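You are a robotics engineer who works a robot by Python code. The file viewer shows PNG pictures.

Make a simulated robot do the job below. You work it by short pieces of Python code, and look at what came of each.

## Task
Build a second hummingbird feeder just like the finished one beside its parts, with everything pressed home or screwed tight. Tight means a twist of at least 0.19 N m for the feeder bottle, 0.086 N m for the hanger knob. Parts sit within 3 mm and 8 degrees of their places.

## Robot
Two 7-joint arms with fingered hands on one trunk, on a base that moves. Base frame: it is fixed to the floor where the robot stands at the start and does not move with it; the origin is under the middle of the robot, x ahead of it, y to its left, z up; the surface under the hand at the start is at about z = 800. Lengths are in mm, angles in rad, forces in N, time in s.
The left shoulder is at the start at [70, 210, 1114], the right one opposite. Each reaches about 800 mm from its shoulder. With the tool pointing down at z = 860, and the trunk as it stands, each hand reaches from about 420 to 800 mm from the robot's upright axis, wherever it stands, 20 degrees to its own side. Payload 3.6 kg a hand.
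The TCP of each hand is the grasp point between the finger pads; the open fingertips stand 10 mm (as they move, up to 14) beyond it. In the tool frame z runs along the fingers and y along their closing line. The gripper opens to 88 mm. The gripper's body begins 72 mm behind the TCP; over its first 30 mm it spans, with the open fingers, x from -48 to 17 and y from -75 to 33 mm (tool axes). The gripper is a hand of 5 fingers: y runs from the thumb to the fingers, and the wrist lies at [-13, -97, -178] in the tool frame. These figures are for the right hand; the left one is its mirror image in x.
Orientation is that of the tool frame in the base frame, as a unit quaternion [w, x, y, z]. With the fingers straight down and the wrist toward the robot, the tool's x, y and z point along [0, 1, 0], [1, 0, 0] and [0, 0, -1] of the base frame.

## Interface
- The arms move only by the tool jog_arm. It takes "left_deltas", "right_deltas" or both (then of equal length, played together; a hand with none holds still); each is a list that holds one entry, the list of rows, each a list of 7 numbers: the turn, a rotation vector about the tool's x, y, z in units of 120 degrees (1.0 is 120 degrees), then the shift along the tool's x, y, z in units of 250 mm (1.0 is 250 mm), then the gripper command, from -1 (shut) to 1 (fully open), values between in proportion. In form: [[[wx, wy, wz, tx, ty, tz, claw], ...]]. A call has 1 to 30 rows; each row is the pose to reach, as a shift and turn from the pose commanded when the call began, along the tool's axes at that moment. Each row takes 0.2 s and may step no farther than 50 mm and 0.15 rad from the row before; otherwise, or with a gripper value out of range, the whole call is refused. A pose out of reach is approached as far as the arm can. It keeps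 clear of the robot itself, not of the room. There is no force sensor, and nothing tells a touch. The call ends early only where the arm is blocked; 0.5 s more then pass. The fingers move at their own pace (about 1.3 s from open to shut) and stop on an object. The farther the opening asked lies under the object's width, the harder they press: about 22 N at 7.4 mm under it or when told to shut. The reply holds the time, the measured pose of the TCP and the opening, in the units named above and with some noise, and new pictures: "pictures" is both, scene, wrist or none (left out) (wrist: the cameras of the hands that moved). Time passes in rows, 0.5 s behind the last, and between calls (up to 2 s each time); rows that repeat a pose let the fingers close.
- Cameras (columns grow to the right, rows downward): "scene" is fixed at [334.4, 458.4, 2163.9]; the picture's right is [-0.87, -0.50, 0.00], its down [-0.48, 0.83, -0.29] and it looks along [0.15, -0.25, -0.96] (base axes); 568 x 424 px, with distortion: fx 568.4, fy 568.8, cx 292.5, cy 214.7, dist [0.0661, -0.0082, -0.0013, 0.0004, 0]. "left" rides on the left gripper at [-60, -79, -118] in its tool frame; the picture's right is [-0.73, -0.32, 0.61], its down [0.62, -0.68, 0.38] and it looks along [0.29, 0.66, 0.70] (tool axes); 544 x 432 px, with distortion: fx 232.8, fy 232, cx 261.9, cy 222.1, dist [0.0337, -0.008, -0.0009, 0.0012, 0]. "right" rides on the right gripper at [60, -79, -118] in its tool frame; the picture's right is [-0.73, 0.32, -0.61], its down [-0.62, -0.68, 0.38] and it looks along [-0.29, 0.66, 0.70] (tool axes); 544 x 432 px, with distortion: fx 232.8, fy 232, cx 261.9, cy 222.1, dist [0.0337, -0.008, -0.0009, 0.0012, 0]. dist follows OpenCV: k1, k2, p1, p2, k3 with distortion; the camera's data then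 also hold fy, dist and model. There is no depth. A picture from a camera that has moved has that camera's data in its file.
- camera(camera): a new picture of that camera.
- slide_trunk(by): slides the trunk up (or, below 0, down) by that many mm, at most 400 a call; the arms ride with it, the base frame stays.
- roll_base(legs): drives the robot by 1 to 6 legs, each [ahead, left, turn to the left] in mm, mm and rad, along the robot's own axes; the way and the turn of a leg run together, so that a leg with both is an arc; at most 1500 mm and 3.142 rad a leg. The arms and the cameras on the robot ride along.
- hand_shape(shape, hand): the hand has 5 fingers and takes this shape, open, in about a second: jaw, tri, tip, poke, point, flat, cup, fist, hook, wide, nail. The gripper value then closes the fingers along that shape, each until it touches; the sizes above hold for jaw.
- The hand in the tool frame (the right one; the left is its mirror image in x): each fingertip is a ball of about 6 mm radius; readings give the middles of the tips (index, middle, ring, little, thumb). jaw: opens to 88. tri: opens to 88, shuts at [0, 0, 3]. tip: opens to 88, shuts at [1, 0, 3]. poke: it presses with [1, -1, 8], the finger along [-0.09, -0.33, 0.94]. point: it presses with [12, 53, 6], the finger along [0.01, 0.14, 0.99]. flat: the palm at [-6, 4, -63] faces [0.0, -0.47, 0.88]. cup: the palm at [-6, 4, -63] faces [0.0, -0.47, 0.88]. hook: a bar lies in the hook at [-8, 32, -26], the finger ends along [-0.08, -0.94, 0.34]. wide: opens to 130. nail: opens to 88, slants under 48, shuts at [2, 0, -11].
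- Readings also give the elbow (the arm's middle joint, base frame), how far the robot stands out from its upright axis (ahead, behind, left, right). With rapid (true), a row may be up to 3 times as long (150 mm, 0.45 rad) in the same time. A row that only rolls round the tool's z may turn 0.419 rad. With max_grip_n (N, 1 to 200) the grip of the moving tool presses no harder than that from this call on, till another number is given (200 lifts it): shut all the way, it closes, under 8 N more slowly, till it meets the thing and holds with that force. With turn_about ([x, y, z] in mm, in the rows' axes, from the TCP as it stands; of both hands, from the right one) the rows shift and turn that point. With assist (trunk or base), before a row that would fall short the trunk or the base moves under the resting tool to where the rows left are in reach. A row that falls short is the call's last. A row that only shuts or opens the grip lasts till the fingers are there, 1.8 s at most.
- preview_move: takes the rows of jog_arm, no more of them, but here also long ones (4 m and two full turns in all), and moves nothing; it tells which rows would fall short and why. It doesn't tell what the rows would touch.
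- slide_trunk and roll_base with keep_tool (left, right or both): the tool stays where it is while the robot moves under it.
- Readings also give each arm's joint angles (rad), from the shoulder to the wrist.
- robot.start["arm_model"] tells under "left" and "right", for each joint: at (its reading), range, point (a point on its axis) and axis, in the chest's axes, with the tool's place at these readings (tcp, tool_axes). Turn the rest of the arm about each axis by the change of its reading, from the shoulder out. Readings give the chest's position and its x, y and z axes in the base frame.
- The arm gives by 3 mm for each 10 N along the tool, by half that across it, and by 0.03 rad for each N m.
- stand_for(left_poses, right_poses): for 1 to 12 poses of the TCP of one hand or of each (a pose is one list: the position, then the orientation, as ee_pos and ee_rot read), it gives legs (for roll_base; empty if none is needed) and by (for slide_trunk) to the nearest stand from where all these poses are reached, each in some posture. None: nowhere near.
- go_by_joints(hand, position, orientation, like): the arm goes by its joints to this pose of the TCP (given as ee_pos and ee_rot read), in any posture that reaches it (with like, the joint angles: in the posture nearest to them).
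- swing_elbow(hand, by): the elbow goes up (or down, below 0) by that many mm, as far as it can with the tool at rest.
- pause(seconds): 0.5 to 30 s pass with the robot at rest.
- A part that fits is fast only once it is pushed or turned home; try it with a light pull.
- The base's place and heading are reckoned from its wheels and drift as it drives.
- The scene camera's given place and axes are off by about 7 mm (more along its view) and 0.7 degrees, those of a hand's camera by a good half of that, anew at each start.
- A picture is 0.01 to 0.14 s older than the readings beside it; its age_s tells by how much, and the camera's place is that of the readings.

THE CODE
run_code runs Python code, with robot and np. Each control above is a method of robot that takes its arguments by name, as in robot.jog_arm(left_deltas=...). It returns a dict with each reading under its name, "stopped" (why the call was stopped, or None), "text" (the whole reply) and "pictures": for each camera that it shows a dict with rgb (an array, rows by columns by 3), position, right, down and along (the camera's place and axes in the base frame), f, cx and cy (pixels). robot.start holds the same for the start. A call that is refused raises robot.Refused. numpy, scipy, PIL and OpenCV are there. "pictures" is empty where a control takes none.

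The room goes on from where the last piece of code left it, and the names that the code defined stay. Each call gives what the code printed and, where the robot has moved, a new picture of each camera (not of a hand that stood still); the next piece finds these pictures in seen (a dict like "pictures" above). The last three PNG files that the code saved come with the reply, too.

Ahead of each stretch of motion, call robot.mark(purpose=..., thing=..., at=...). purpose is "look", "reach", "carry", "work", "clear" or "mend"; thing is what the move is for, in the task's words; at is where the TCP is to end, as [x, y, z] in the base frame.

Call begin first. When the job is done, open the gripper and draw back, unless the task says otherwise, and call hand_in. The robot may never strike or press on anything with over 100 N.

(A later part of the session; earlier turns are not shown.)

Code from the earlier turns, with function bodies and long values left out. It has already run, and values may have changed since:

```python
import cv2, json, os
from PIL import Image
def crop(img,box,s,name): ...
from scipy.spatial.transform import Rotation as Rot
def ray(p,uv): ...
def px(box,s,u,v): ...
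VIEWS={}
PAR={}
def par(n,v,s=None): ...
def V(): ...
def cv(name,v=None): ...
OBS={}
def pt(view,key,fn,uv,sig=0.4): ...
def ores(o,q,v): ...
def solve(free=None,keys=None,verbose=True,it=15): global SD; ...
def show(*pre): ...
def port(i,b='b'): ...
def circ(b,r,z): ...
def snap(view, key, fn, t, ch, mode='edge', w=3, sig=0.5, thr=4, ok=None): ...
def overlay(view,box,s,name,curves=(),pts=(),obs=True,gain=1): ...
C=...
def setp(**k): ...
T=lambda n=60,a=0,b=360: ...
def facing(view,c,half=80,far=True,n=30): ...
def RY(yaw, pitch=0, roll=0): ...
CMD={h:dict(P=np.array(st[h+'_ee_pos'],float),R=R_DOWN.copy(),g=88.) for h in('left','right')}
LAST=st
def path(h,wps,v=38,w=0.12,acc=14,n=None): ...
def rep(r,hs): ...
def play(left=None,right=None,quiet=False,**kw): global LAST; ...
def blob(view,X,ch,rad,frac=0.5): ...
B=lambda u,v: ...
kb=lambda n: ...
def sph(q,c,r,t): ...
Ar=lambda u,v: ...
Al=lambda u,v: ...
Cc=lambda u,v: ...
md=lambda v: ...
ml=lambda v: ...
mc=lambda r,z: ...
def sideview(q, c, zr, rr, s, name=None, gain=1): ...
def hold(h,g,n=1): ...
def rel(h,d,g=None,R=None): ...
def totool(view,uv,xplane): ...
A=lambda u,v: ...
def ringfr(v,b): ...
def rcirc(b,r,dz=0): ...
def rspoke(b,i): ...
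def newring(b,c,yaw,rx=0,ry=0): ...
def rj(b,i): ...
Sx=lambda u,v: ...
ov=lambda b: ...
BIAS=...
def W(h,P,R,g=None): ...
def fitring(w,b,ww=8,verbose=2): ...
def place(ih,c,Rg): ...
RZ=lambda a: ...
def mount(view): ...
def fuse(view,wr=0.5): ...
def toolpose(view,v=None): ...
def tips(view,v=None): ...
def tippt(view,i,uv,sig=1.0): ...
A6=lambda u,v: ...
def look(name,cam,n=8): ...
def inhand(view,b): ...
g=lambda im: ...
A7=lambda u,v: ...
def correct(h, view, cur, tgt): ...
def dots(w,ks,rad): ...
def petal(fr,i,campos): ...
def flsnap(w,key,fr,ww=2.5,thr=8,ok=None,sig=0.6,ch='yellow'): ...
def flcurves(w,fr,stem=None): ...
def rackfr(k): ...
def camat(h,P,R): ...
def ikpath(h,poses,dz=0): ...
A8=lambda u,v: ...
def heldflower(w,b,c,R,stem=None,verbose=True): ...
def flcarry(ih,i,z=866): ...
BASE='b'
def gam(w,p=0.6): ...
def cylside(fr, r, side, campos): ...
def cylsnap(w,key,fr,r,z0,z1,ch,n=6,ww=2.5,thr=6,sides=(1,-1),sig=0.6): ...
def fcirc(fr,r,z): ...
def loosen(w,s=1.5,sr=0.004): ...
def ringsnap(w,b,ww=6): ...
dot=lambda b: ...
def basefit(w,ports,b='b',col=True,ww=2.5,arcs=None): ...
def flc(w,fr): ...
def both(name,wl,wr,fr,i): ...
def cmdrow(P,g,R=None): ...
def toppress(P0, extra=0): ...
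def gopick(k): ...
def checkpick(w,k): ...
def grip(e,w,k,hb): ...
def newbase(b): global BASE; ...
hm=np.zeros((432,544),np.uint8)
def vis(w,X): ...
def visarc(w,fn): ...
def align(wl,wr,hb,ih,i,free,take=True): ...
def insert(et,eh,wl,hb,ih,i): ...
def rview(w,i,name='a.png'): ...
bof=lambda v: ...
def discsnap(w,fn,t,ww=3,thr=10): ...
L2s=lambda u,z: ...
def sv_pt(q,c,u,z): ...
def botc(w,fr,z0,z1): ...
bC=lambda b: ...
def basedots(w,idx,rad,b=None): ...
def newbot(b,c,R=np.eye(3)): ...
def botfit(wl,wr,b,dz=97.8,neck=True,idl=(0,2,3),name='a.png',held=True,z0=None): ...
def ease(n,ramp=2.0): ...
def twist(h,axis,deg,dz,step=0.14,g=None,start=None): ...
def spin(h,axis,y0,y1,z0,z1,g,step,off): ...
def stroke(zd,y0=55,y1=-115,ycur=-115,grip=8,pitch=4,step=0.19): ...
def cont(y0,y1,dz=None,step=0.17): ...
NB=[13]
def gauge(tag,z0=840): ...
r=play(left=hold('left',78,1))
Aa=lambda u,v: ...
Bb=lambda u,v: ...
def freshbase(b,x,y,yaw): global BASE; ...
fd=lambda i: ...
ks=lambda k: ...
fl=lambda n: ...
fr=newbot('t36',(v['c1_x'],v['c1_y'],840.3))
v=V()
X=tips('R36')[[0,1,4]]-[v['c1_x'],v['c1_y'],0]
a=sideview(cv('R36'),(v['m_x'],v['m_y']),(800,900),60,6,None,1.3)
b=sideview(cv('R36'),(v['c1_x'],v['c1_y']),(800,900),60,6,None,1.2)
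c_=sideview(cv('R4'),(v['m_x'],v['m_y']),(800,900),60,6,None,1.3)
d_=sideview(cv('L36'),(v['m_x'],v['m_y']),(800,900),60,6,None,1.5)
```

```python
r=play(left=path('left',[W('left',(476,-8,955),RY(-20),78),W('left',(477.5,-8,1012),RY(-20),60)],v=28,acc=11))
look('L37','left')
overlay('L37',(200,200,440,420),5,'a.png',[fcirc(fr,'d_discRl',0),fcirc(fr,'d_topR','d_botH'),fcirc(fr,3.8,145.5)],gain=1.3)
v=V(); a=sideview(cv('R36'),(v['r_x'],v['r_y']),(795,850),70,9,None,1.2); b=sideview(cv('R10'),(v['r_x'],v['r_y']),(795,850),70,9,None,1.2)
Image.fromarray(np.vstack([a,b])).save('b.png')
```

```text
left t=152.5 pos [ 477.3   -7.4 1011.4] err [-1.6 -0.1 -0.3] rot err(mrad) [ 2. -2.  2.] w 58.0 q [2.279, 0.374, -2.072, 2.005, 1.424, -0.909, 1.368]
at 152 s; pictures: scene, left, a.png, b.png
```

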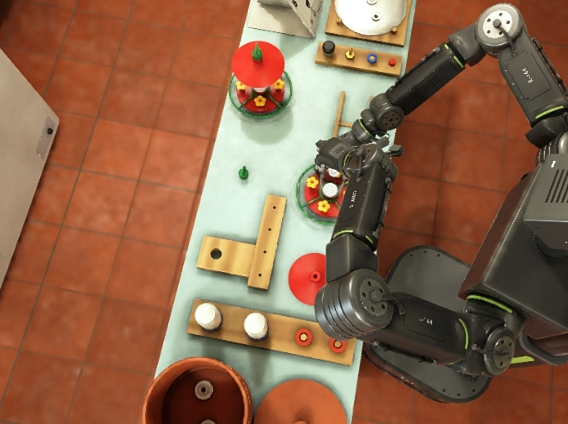

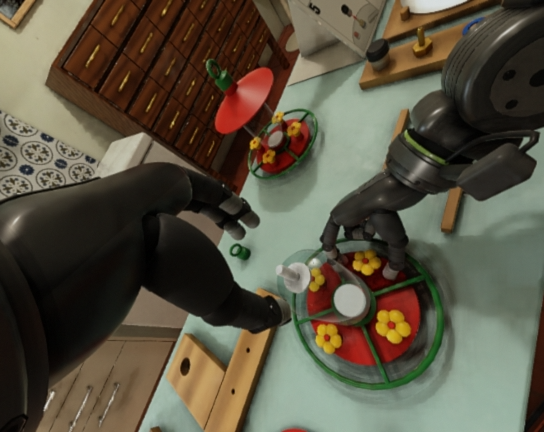

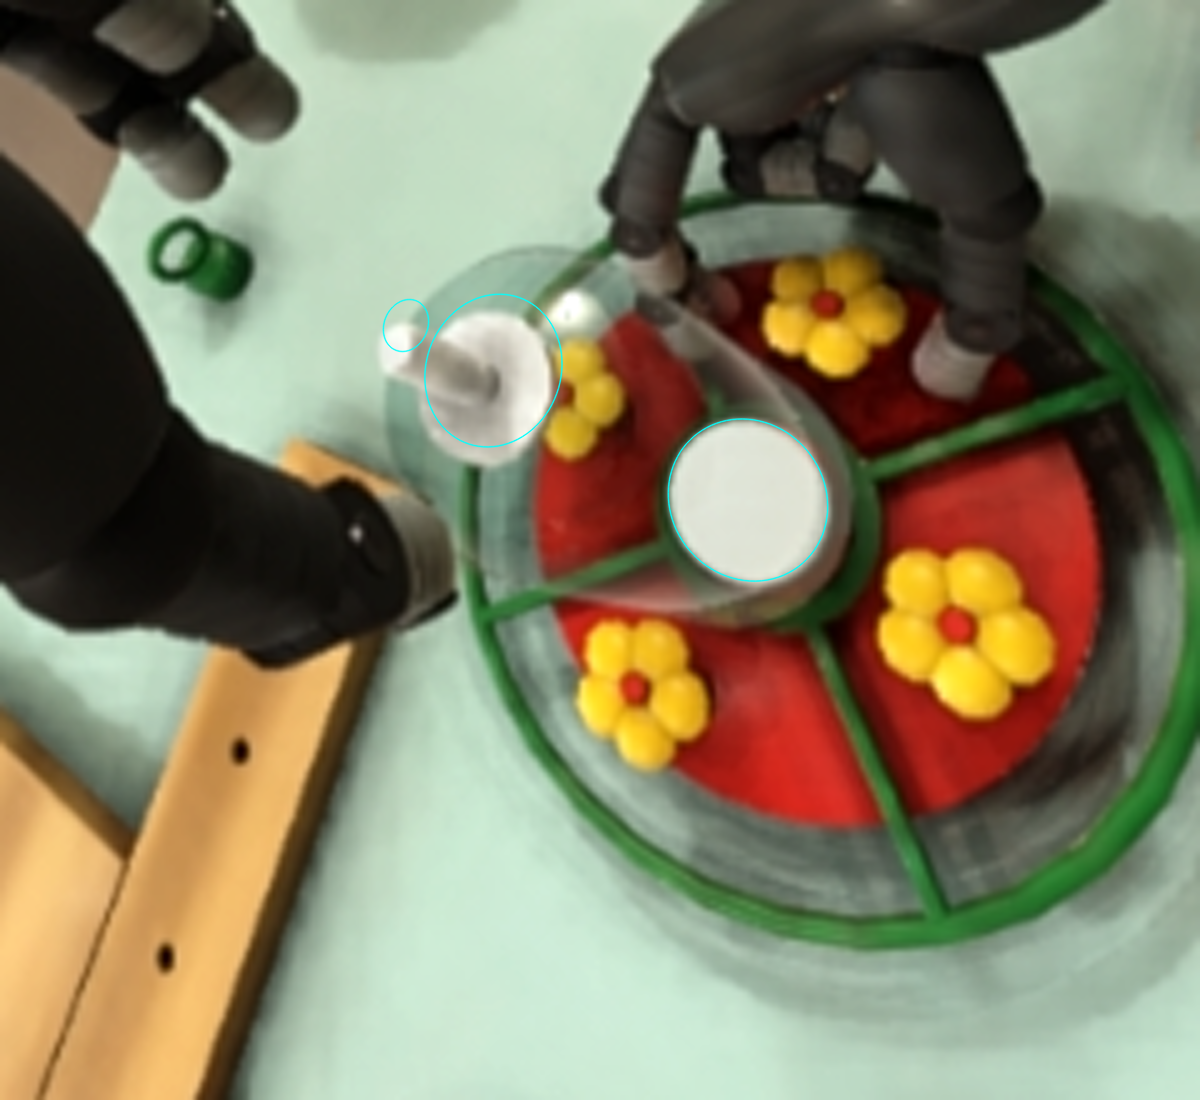

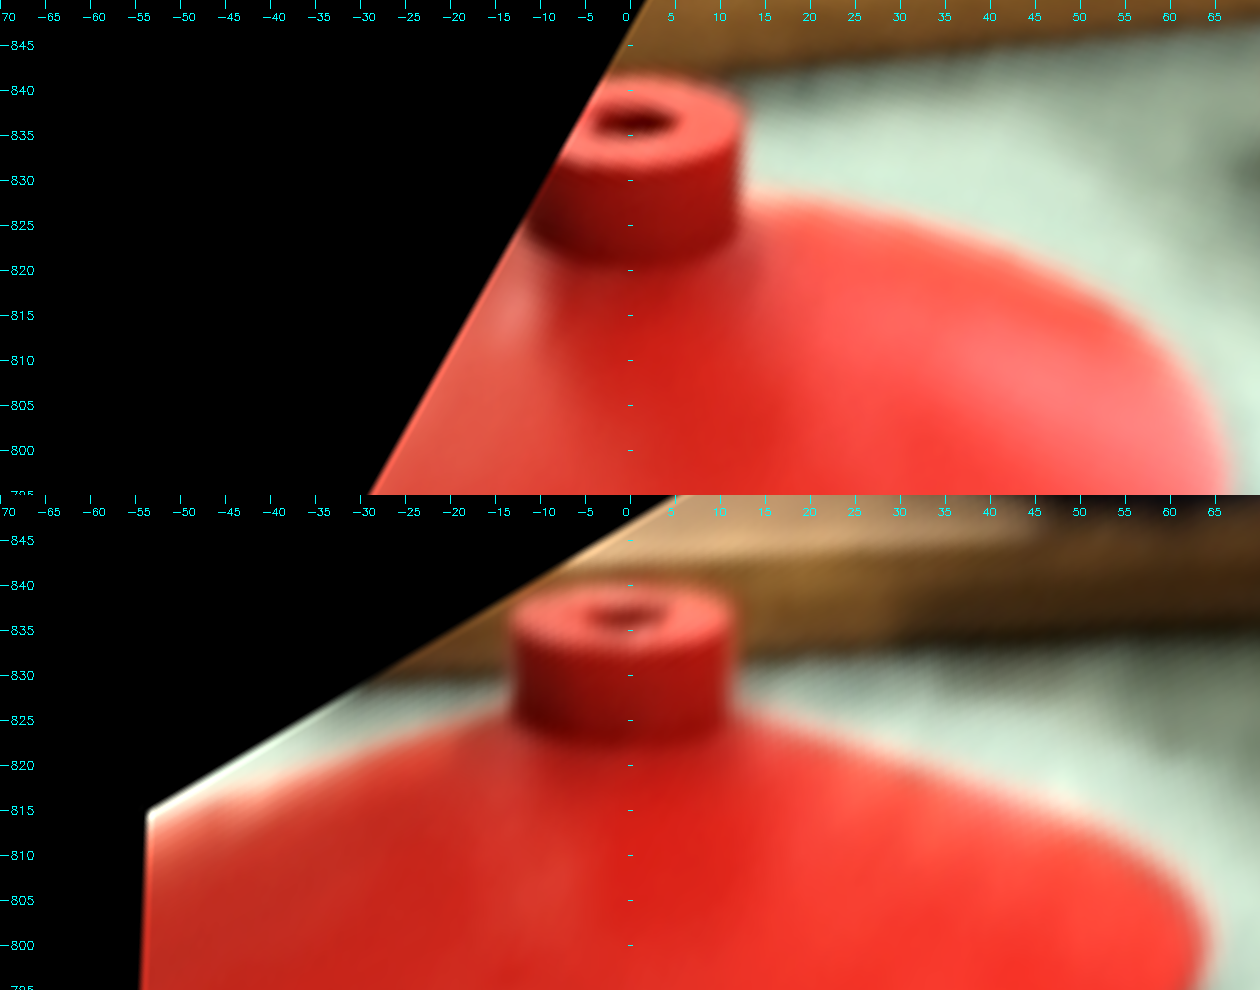

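```python
OBS.pop(('L36','top')); setp(t36_rx=0,t36_ry=0); loosen('L37',0.7,0.003)
A2=lambda u,v: px((200,200),5,u,v)
par('d_studH',145.5,1)
for i,u in {1:A2(634,689),2:A2(957,626),3:A2(827,304)}.items(): pt('L37','pfd%d'%i,fd(i),u,0.4)
stud=lambda v:(lambda cR:cR[0]+cR[1][:,2]*v['d_studH'])(fr(v))
pt('L37','stud',stud,A2(401,347),0.7)
for it in range(3):
    c=fr(V())[0]; ringsnap('L37','g36',7)
    snap('L37','disc',fcirc(fr,'d_discRl',0),facing('L37',c,110),'B','edge',3,0.5,8)
    snap('L37','top',fcirc(fr,'d_topR','d_botH'),np.r_[facing('L37',c,35,n=10)-np.radians(70),facing('L37',c,35,n=10)+np.radians(70)],'R','edge',3,0.6,3)
    solve(free=lambda n:n.startswith(('L36_','R36_','L37_','c1_','g36_','t36_')),keys=lambda k:k[0] in('L36','R36','L37'),verbose=2 if it==2 else False)
show('c1','t36','L37_nt'); STUD=stud(V()); print('stud top',STUD)
overlay('L37',(265,245,385,335),9,'a.png',[fcirc(fr,'d_discRl',0),fcirc(fr,'d_topR','d_botH'),fcirc(fr,3.8,'d_studH')],gain=1.1)
v=V(); Pr=np.array([v['r_x'],v['r_y'],834.0]); print(Pr)
robot.mark(purpose='reach',thing='roof',at=Pr.tolist())
p=path('left',[W('left',(462,50,1008),RY(-23),50),W('left',Pr+[8,-25,90],RY(-32),44),W('left',Pr+[0,0,30],RY(-35),44),W('left',Pr,RY(-35),42)],v=36,acc=12)
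print(ikpath('left',p)[::3]); r=play(left=p+p[-1:]); look('L38','left')
setp(r_bz=836.3,d_bossR=12.2,d_holeR=4.7)
overlay('L38',(190,190,350,340),7,'b.png',[C['boss'],C['hole']]+[sph(cv('L38'),c,5.5,T(40)) for c in tips('L38')[[0,1,4]]],gain=1.3)
```

```text
('L36', 'ring') rms 1.13 67
c1_x=477.7(0.4); c1_y=-8.4(0.4); c1_yaw=0.1676(0.0030); t36_x=477.9(0.4); t36_y=-8.1(0.4); t36_z=841.0(0.3); t36_yaw=-0.0000(0.0000); t36_rx=0.0007(0.0028); t36_ry=-0.0011(0.0035); L37_ntx=0.2(0.5); L37_nty=-0.3(0.5); L37_ntz=0.5(0.4)
stud top [477.75  -8.23 986.49]
[402.68 199.14 834.  ]
[[ 2.27  0.39 -2.08  2.02  1.41 -0.9   1.36  0.  ]
 [ 2.32  0.67 -2.17  2.21  1.35 -0.84  1.21  0.  ]
 [ 2.29  1.06 -2.35  2.4   1.16 -0.79  0.96  0.  ]
 [ 2.1   1.21 -2.49  2.37  0.88 -0.64  0.84  0.  ]]
left t=156.6 pos [404.2 197.3 832.4] err [ 0.12 -2.54 -1.3 ] rot err(mrad) [-2.  0.  4.] w 41.4 q [1.721, 1.279, -2.131, 2.354, 0.843, -0.714, 0.764]
at 157 s; pictures: scene, left, a.png, b.png
```

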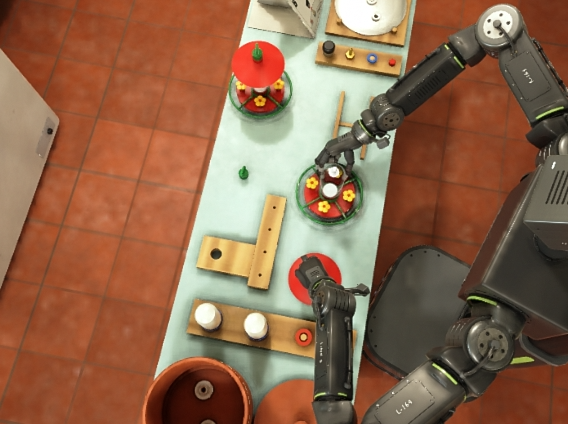

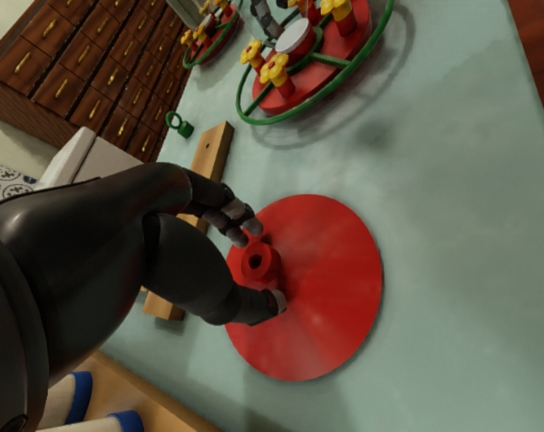

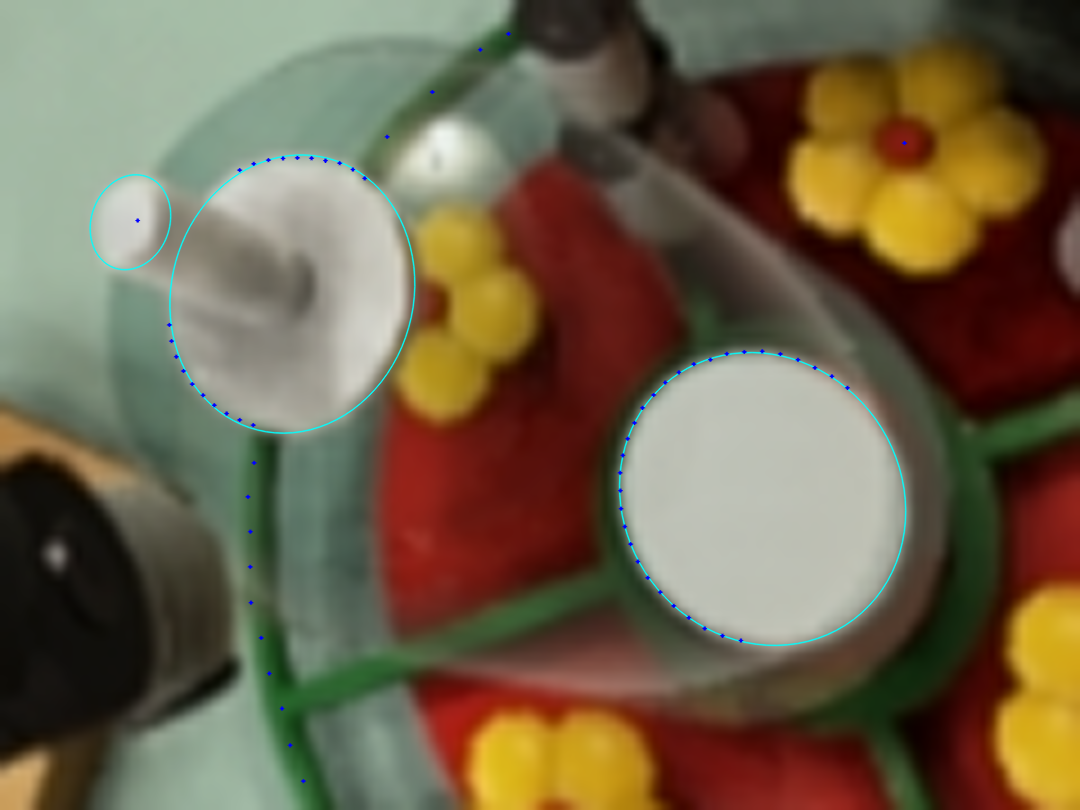

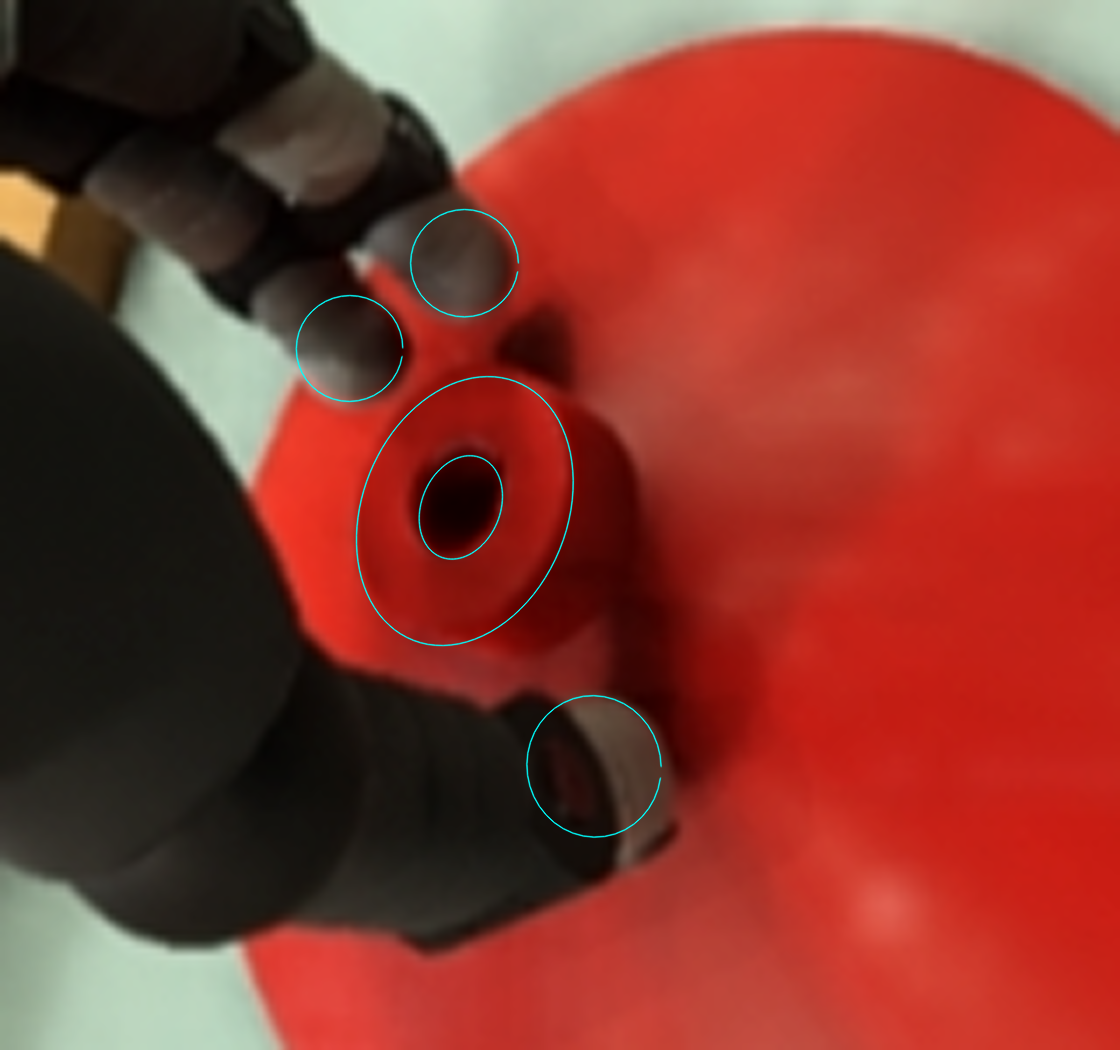

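```python
loosen('L38',1.5,0.004)
for it in range(2):
    snap('L38','roof',C['roof'],T(80),'red','edge',4,thr=12,ok=lambda u:not hm[int(u[1]),int(u[0])]); snap('L38','hole',C['hole'],T(20),'nR','edge',3)
    solve(free=lambda n:n.startswith(('L38_','d_holeR','r_bz')),keys=lambda k:k[0]=='L38')
show('L38','d_holeR','r_'); P,R=toolpose('L38'); d=Pr-P; print(d)
r=play(left=[rel('left',d,36)]+[rel('left',d,15)]*4,max_grip_n=8); print(r['left_fingertips'])
def roofit(w,b,c):
    newring(b,c,0)
    for n,s in(('rx',.1),('ry',.1),('yaw',1e-5),('x',3),('y',3),('z',2)): PAR[b+'_'+n][2]=s
    f=lambda v:ringfr(v,b); dz=V()['r_z']-V()['r_bz']
    for it in range(3):
        snap(w,b+'hole',fcirc(f,'d_holeR',0),T(20),'nR','edge',4 if it==0 else 2.5)
        snap(w,b+'roof',fcirc(f,'d_roofR',dz),T(100),'red','edge',7 if it==0 else 3,thr=14,ok=lambda u:not hm[int(u[1]),int(u[0])])
        solve(free=lambda n:n.startswith(b+'_'),keys=lambda k:k[0]==w and k[1].startswith(b),verbose=1.6 if it==2 else False)
    c,R=f(V()); ih=inhand(w,b); print('boss top',c,'normal',R[:,2].round(3).tolist(),'in hand',ih[0],ih[1][:,2].round(3).tolist())
    overlay(w,(200,170,420,400),5,'a.png',[fcirc(f,'d_holeR',0),fcirc(f,'d_bossR',0),fcirc(f,'d_roofR',dz)],gain=1.2); return f
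look('L39','left'); v=V(); f=roofit('L39','u39',(v['r_x'],v['r_y'],v['r_bz']))
```

```text
r_x=402.7(0.0000); r_y=199.1(0.0000); r_z=802.9(0.0000); r_bz=836.1(0.2); d_holeR=5.0(0.1); L38_ntx=-1.9(0.1); L38_nrx=0.0(0.0020); L38_nty=0.6(0.1); L38_nry=-0.0(0.0030); L38_ntz=1.0(0.2); L38_nrz=-0.0(0.0040)
[0.41 0.3  0.05]
left t=159.3 pos [403.3 198.7 834.2] err [-1.19 -1.44  0.45] rot err(mrad) [-4. -1.  4.] w 17.5 q [1.723, 1.283, -2.131, 2.358, 0.845, -0.714, 0.763]
[[-7.7, 13.3, 3.0], [6.8, 11.7, 3.1], [21.4, -5.0, -54.0], [30.3, -6.7, -58.1], [0.3, -17.8, 1.6]]
boss top [402.98 199.28 835.55] normal [0.001, 0.004, 1.0] in hand [-0.32 -0.65 -1.39] [0.003, 0.002, -1.0]
at 159 s; pictures: scene, left, a.png
```

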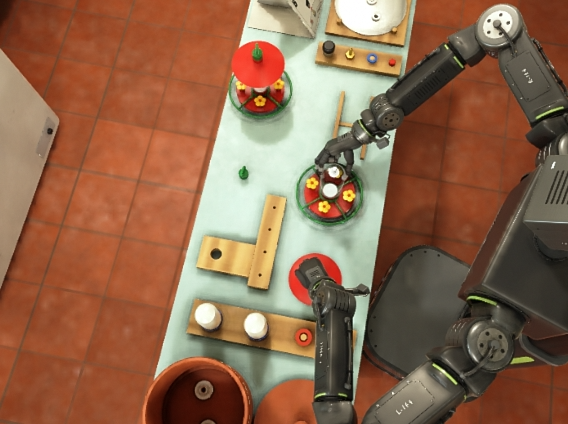

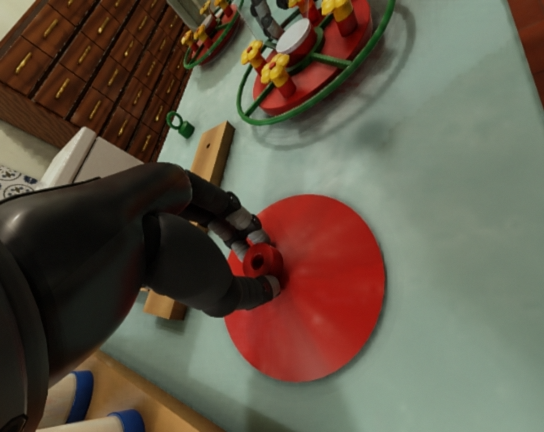

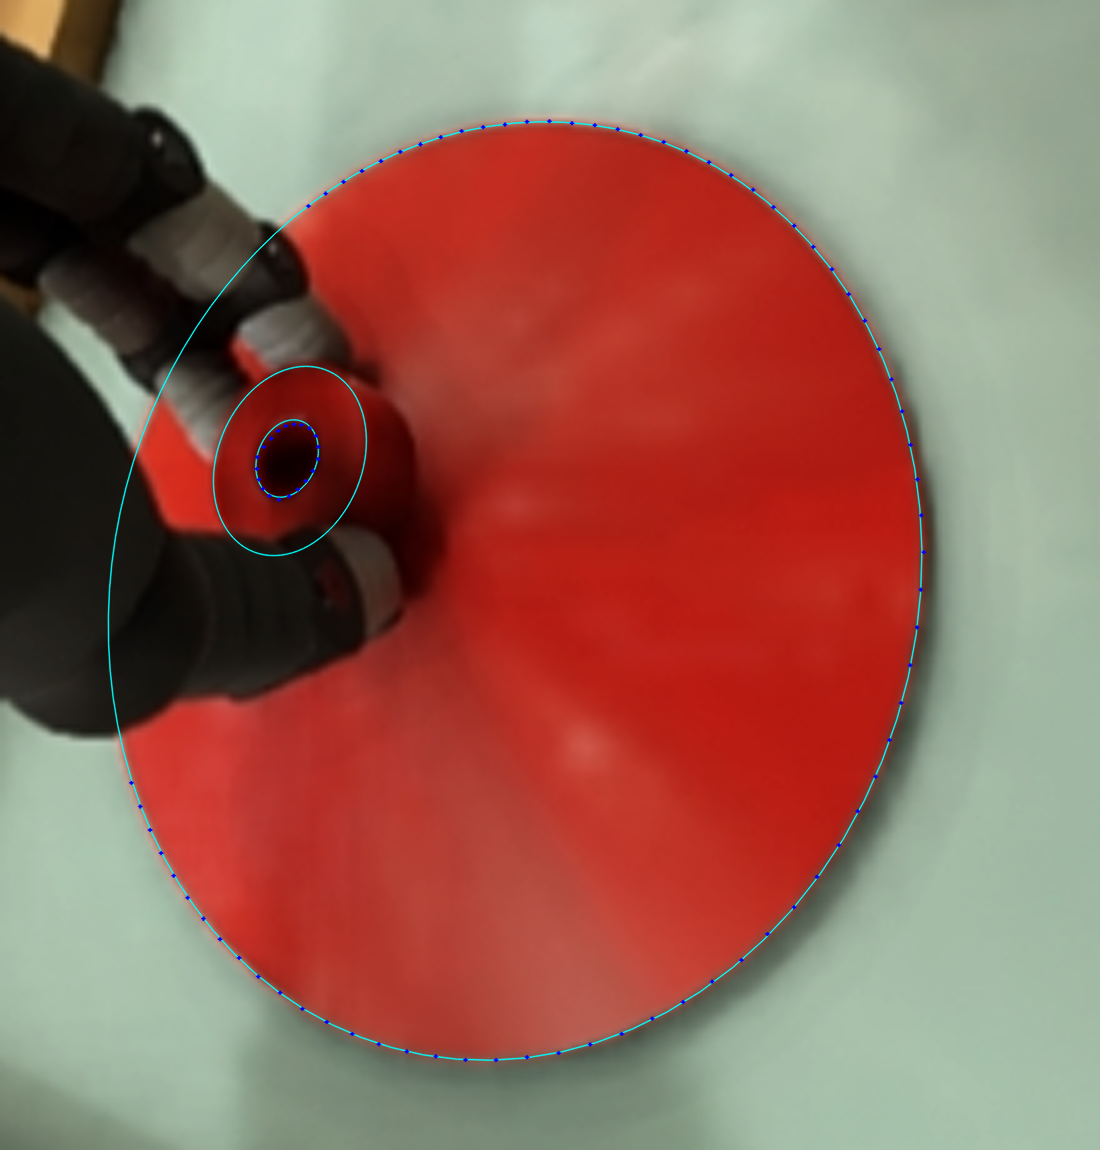

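```python
robot.mark(purpose='carry',thing='roof',at=[STUD[0],STUD[1],977])
Rs=RY(-20); ihp=inhand('L39','u39')[0]; Pt=np.array([STUD[0],STUD[1],1008.5])-Rs@ihp
BIAS['left'][0]=np.array([-1.6,-1.0,0.2])
p=path('left',[rel('left',(0,0,20)),W('left',(408,185,930),RY(-33)),W('left',(428,130,1018),RY(-29)),W('left',Pt+[-12,34,33],RY(-22)),W('left',Pt+[0,0,22],Rs),W('left',Pt,Rs)],v=30,acc=9)
print([(round(np.linalg.norm(P[:2]-STUD[:2])),round(P[2]-34)) for P,_,_ in p])
r=play(left=p+p[-1:]); print(r['left_fingertips'])
look('L40','left'); look('S40','scene'); look('R40','right'); P,R=toolpose('L40'); f=roofit('L40','u40',P+R@ihp)
overlay('L40',(200,170,480,430),4,'b.png',[rcirc('g36','d_ringR'),circ('c1','d_rimR','d_rimz')],pts=[fd(i)(V()) for i in range(4)],gain=1.2)
```

```text
[(221, 804), (221, 817), (219, 840), (214, 869), (205, 897), (194, 926), (177, 955), (158, 977), (136, 988), (108, 997), (77, 1003), (46, 1006), (13, 1002), (3, 992), (3, 978), (3, 973)]
left t=163.3 pos [ 477.7   -8.3 1006.1] err [-2.37 -1.14 -0.81] rot err(mrad) [-2. -0. -3.] w 17.0 q [2.046, 0.454, -1.836, 2.004, 1.302, -1.119, 1.316]
[[-7.5, 13.2, 3.0], [8.0, 12.2, 3.7], [21.5, -3.5, -55.2], [30.9, -4.7, -59.5], [0.1, -16.9, 2.8]]
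boss top [ 478.37   -8.47 1008.53] normal [0.023, 0.011, 1.0] in hand [-0.35 -0.14 -1.48] [0.017, 0.02, -1.0]
at 163 s; pictures: scene, left, a.png, b.png
```

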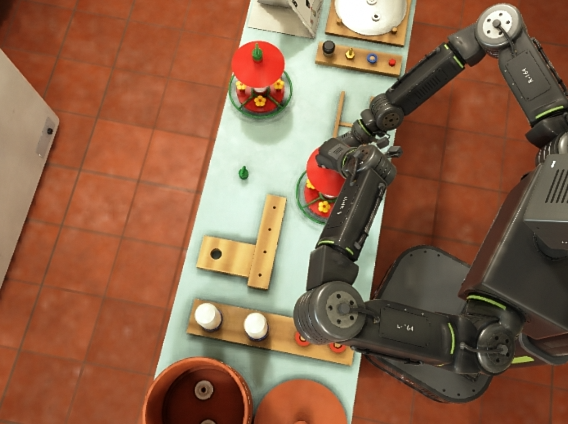

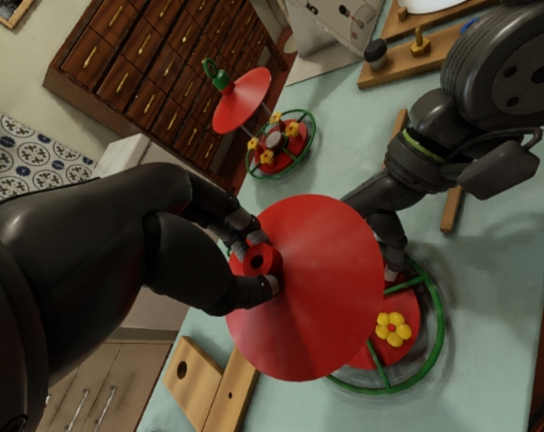

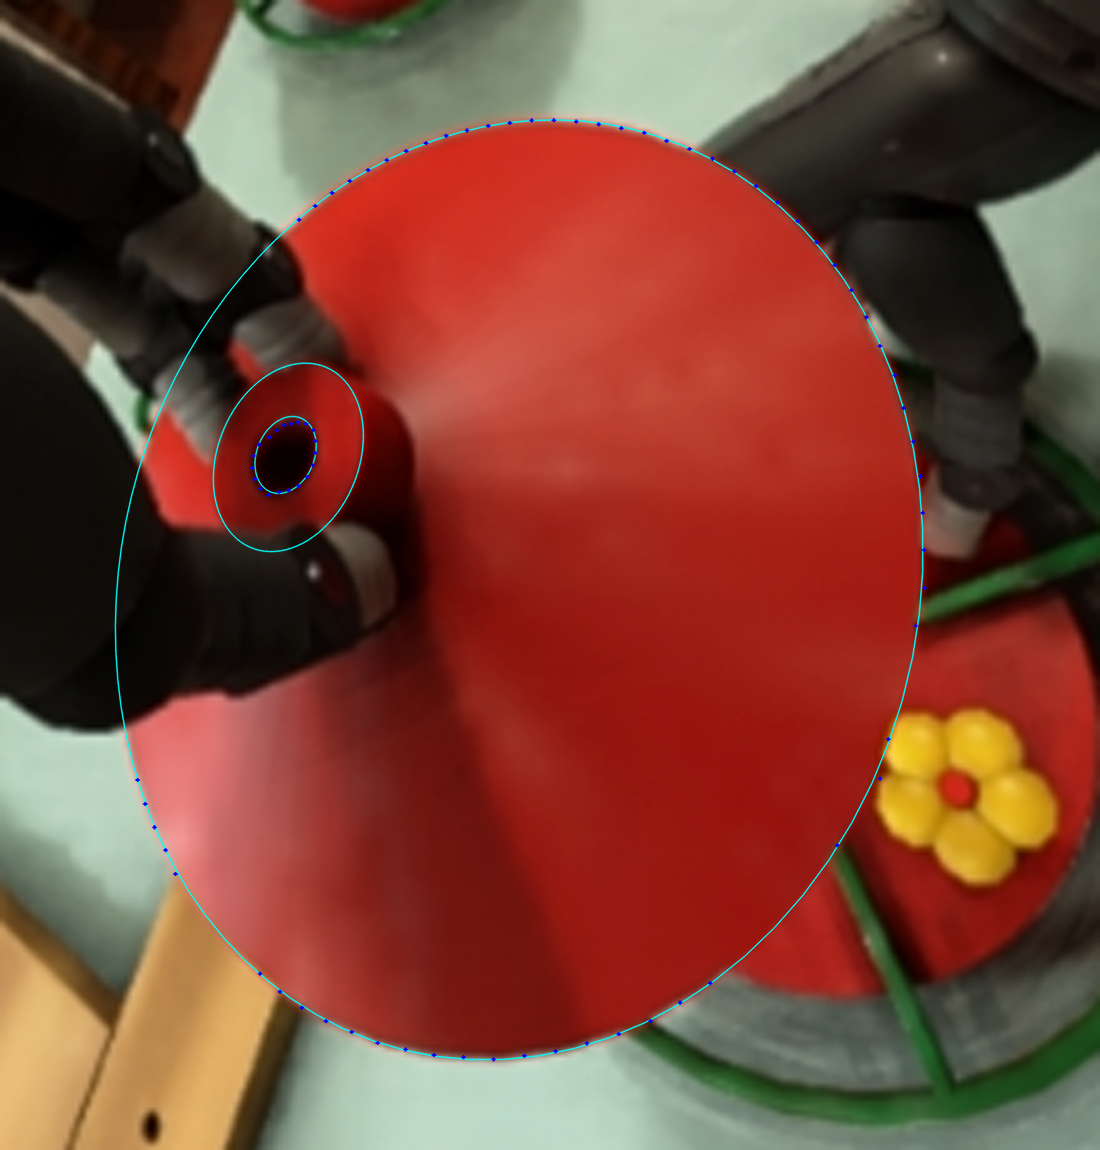

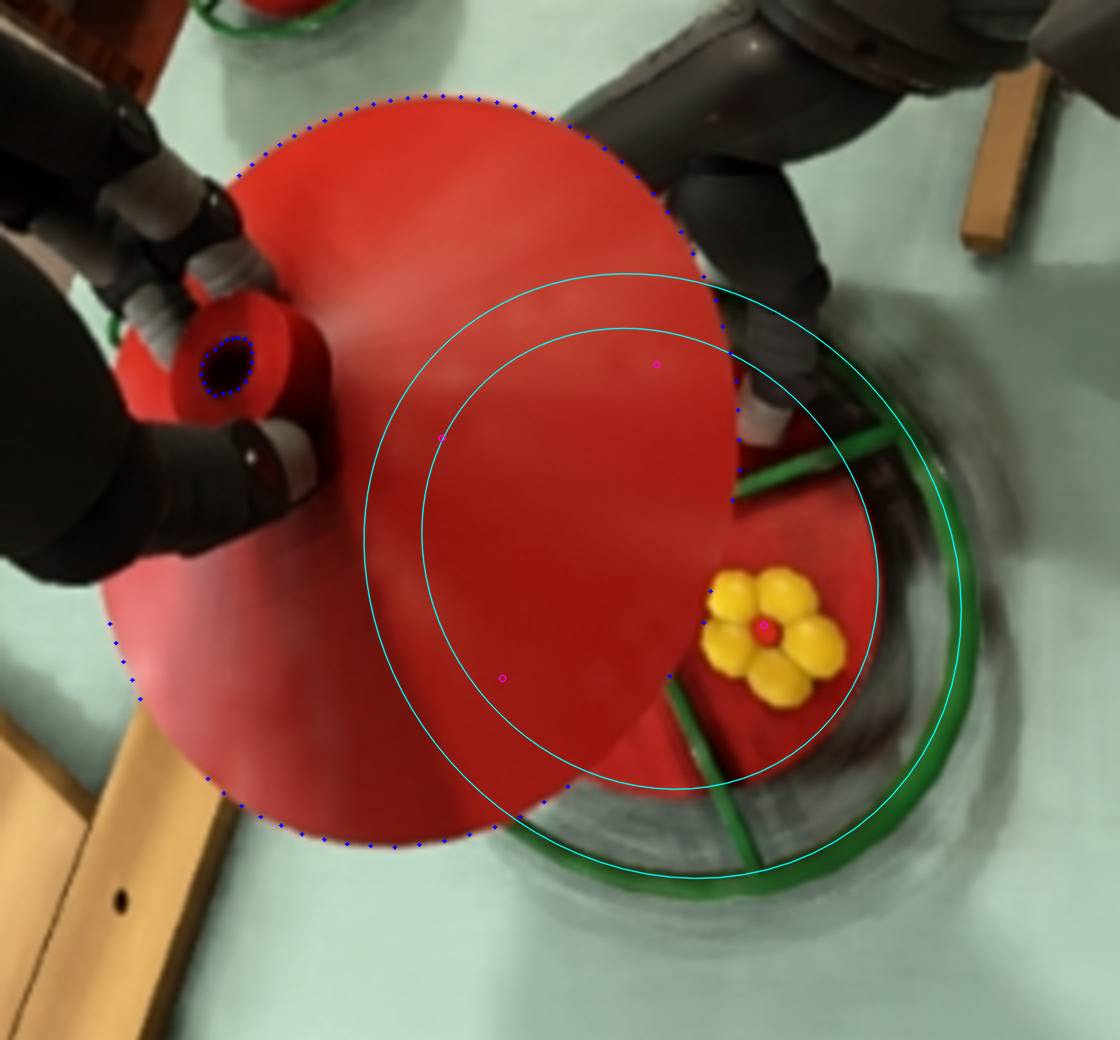

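```python
def ontable(X):
    a=np.radians(19); u=X[...,0]*np.cos(a)+X[...,1]*np.sin(a); return (u>330)&(u<770)
def register(wa,wb,maskb,maska=None):
    qa=cv(wa); ga=cv2.cvtColor(qa['rgb'],cv2.COLOR_RGB2GRAY); gb=cv2.cvtColor(cv(wb)['rgb'],cv2.COLOR_RGB2GRAY)
    m=(1-cv2.dilate(np.maximum(hm,maskb),np.ones((21,21),np.uint8))).astype(np.uint8); m[:10]=m[-10:]=0; m[:,:10]=m[:,-10:]=0
    p0=cv2.goodFeaturesToTrack(ga,150,0.01,10,mask=m); p1,s,e=cv2.calcOpticalFlowPyrLK(ga,gb,p0,None,winSize=(15,15),maxLevel=2); p2,s2,_=cv2.calcOpticalFlowPyrLK(gb,ga,p1,None,winSize=(15,15),maxLevel=2)
    ok=(s[:,0]==1)&(np.linalg.norm(p2-p0,axis=2)[:,0]<0.15); n=0
    for k in [k for k in OBS if k[0]==wb and k[1].startswith('lk')]: OBS.pop(k)
    for a,b in zip(p0[ok,0],p1[ok,0]):
        d=ray(qa,a)[0]; X=qa['position']+d*1800
        if d[2]<-0.05:
            Y=qa['position']+d*(822-qa['position'][2])/d[2]
            if ontable(Y): X=Y
        pt(wb,'lk%d'%n,lambda v,X=X:X,b,0.25); n+=1
    loosen(wb,3,0.01); solve(free=lambda n:n.startswith(wb+'_'),keys=lambda k:k[0]==wb and k[1].startswith('lk'),verbose=False)
    rs=np.array([ores(o,cv(wb),V()) for k,o in OBS.items() if k[0]==wb and k[1].startswith('lk')]); print(n,'median res',np.median(np.linalg.norm(rs,axis=1))); show(wb+'_')
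mk=np.zeros_like(hm); cv2.circle(mk,(305,287),98,1,-1); cv2.fillPoly(mk,[np.array([(335,200),(440,60),(543,0),(543,210),(410,290)])],1); cv2.circle(mk,(235,100),45,1,-1)
register('L37','L40',mk)
P,R=toolpose('L40'); f=roofit('L40','u40',P+R@ihp); c,Rr=f(V()); print('hole entrance - stud top',c-Rr[:,2]*16.5-STUD,'tool-cmd',P-CMD['left']['P'])
overlay('L40',(330,250,470,420),6,'b.png',[rcirc('g36','d_ringR'),circ('c1','d_rimR','d_rimz')],pts=[fd(i)(V()) for i in range(4)],gain=1.2)
```

```text
122 median res 0.2041171726722319
L40_ntx=0.5(0.1); L40_nrx=-0.0(0.0002); L40_nty=-0.3(0.1); L40_nry=-0.0(0.0001); L40_ntz=-0.6(0.1); L40_nrz=-0.0(0.0001)
boss top [ 478.91   -8.77 1007.95] normal [0.022, 0.012, 1.0] in hand [-0.35 -0.13 -1.49] [0.017, 0.02, -1.0]
hole entrance - stud top [ 0.8  -0.73  4.97] tool-cmd [-0.91 -1.33 -0.45]
at 163 s; pictures: a.png, b.png
```

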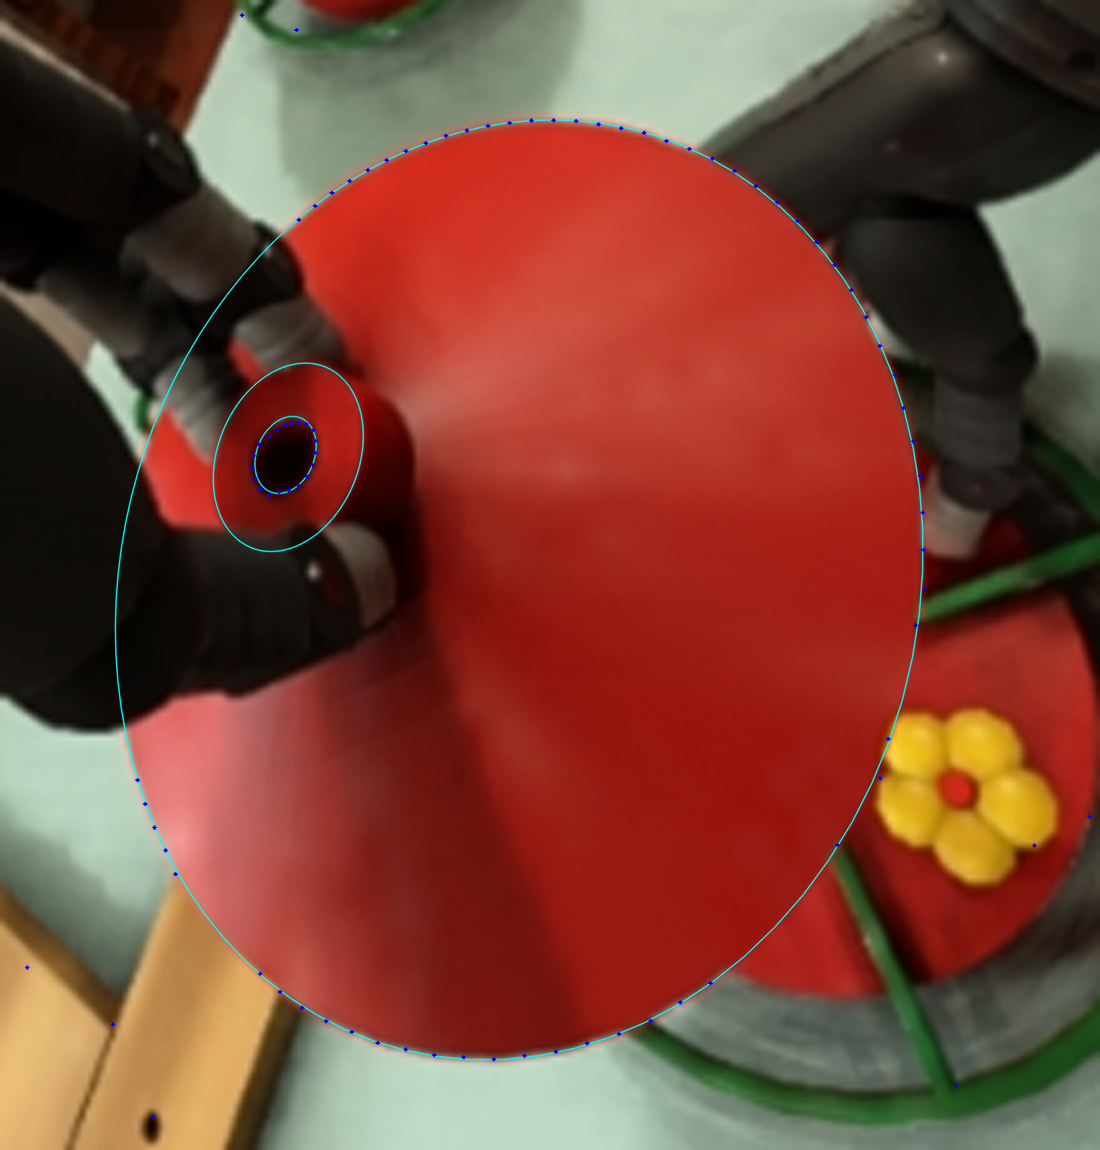

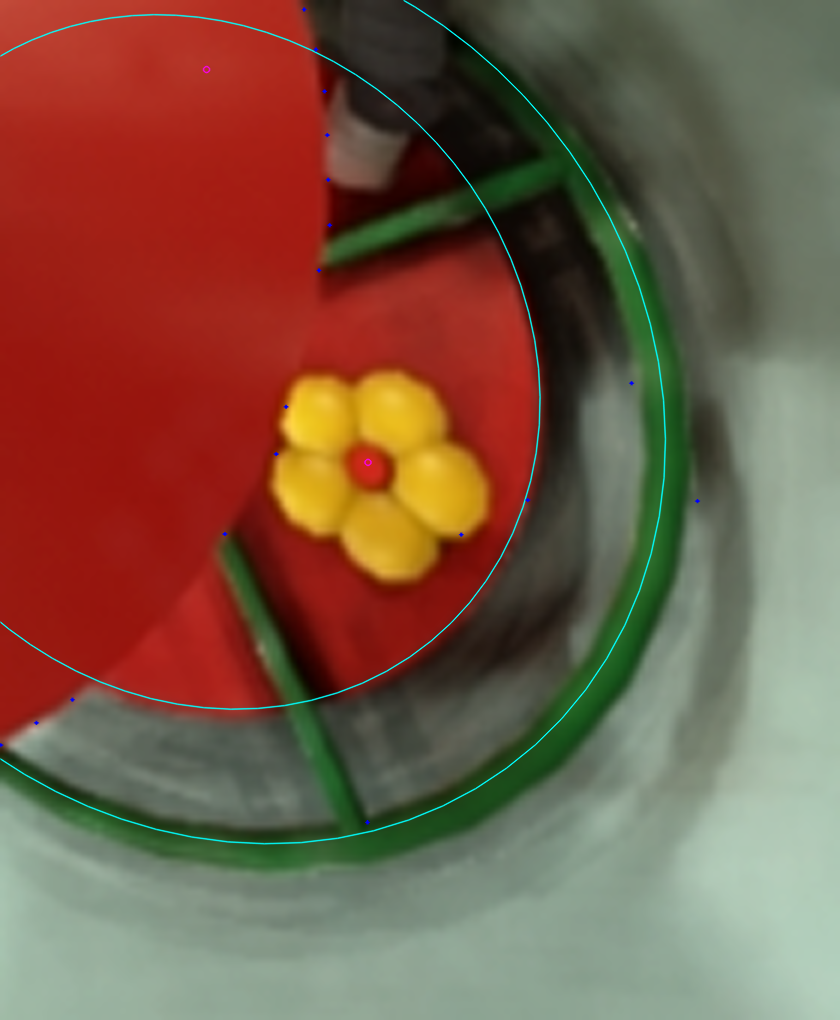

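```python
tgx=STUD[:2]+[-0.2,0.2]; ent=(c-Rr[:,2]*16.5,Rr)
wp=[correct('left','L40',ent,((*tgx,z),np.eye(3))) for z in(989,978)]
r=play(left=path('left',wp,v=3.5,acc=2.5)); print(r['left_fingertips'])
look('L41','left'); P,R=toolpose('L41'); f=roofit('L41','u41',P+R@ihp)
```

```text
left t=165.2 pos [477.8  -8.1 994.4] err [-0.94 -1.7   0.93] rot err(mrad) [-3.  0. -3.] w 16.6 q [2.028, 0.443, -1.855, 2.028, 1.239, -1.124, 1.36]
[[-6.2, 13.0, 4.6], [6.3, 11.7, 3.1], [20.5, -4.0, -52.8], [29.6, -6.2, -59.0], [0.9, -18.0, 2.7]]
boss top [477.28  -8.65 995.96] normal [-0.016, -0.045, 0.999] in hand [-0.37 -0.53 -1.25] [-0.031, 0.019, -0.999]
at 165 s; pictures: scene, left, a.png
```

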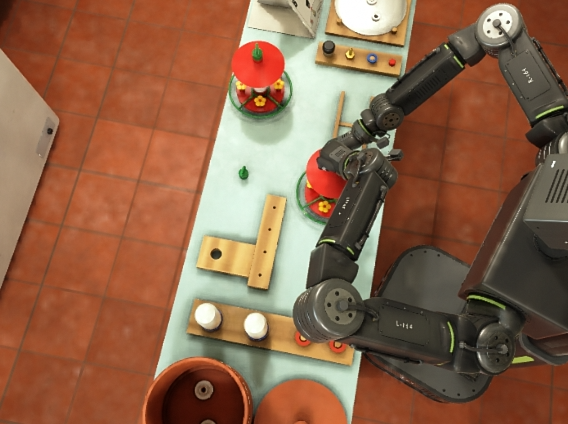

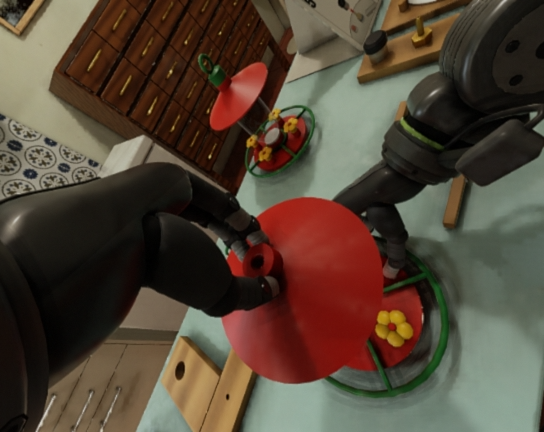

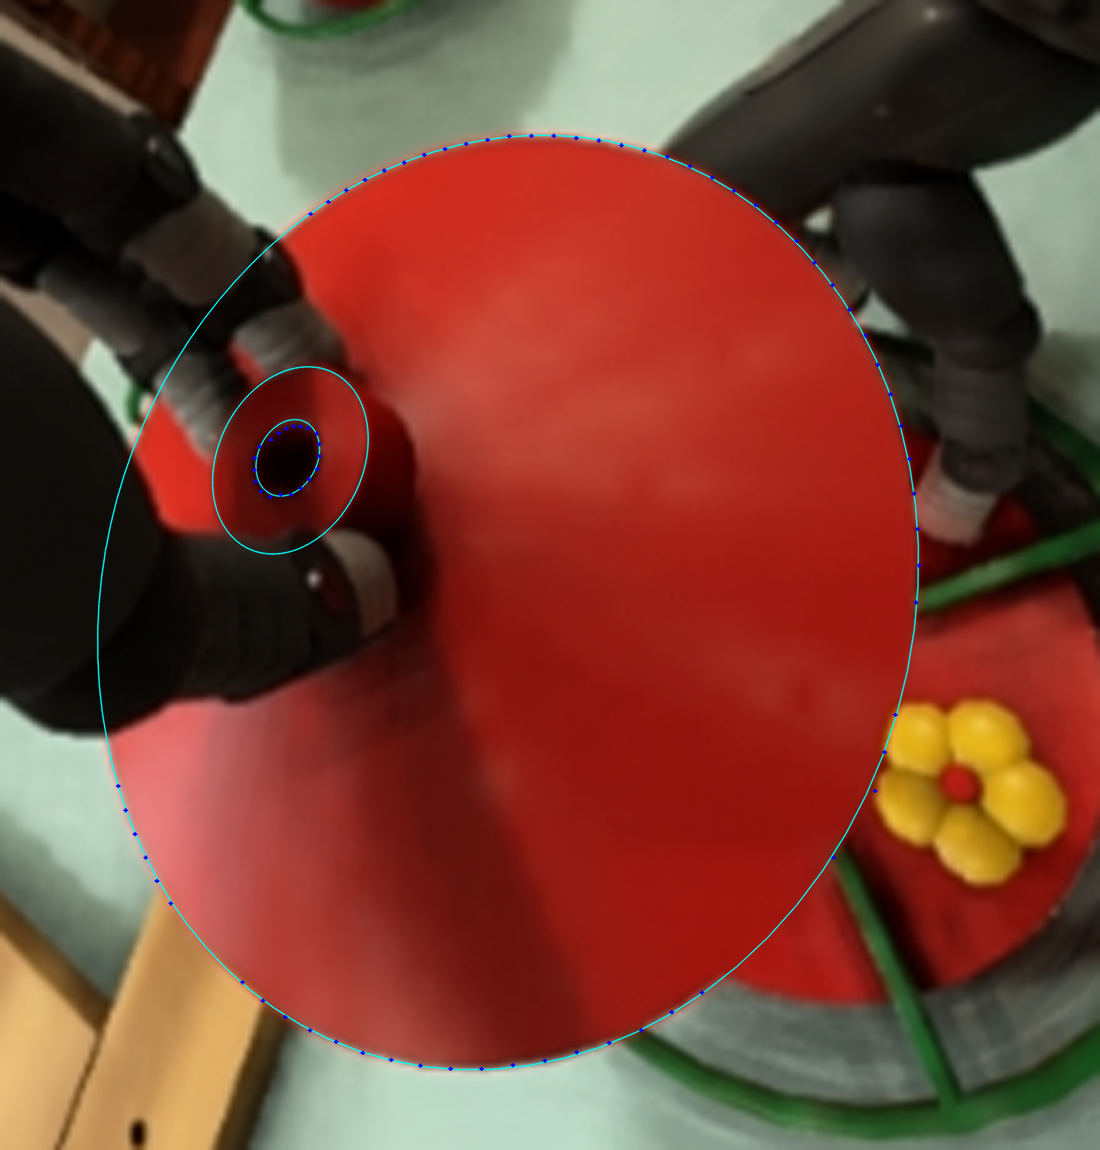

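```python
r=play(left=path('left',[rel('left',(0.2,0.6,-4)),rel('left',(0.2,0.6,-19))],v=4.5,acc=3)); print(r['left_fingertips'])
look('L42','left'); P,R=toolpose('L42'); f=roofit('L42','u42',P+R@ihp)
```

```text
left t=167.1 pos [477.8  -7.7 975. ] err [-1.14 -1.9   0.53] rot err(mrad) [-3.  0. -3.] w 16.7 q [1.99, 0.442, -1.878, 2.04, 1.178, -1.114, 1.393]
[[-6.8, 14.1, 3.0], [6.3, 11.7, 3.1], [20.7, -4.8, -52.5], [31.2, -6.2, -56.7], [0.2, -16.6, 3.6]]
   ('L42', 'u42hole') rms 1.19 17
boss top [477.92  -8.93 976.15] normal [0.003, -0.005, 1.0] in hand [-0.86 -0.03 -1.31] [0.012, 0.023, -1.0]
at 167 s; pictures: scene, left, a.png
```

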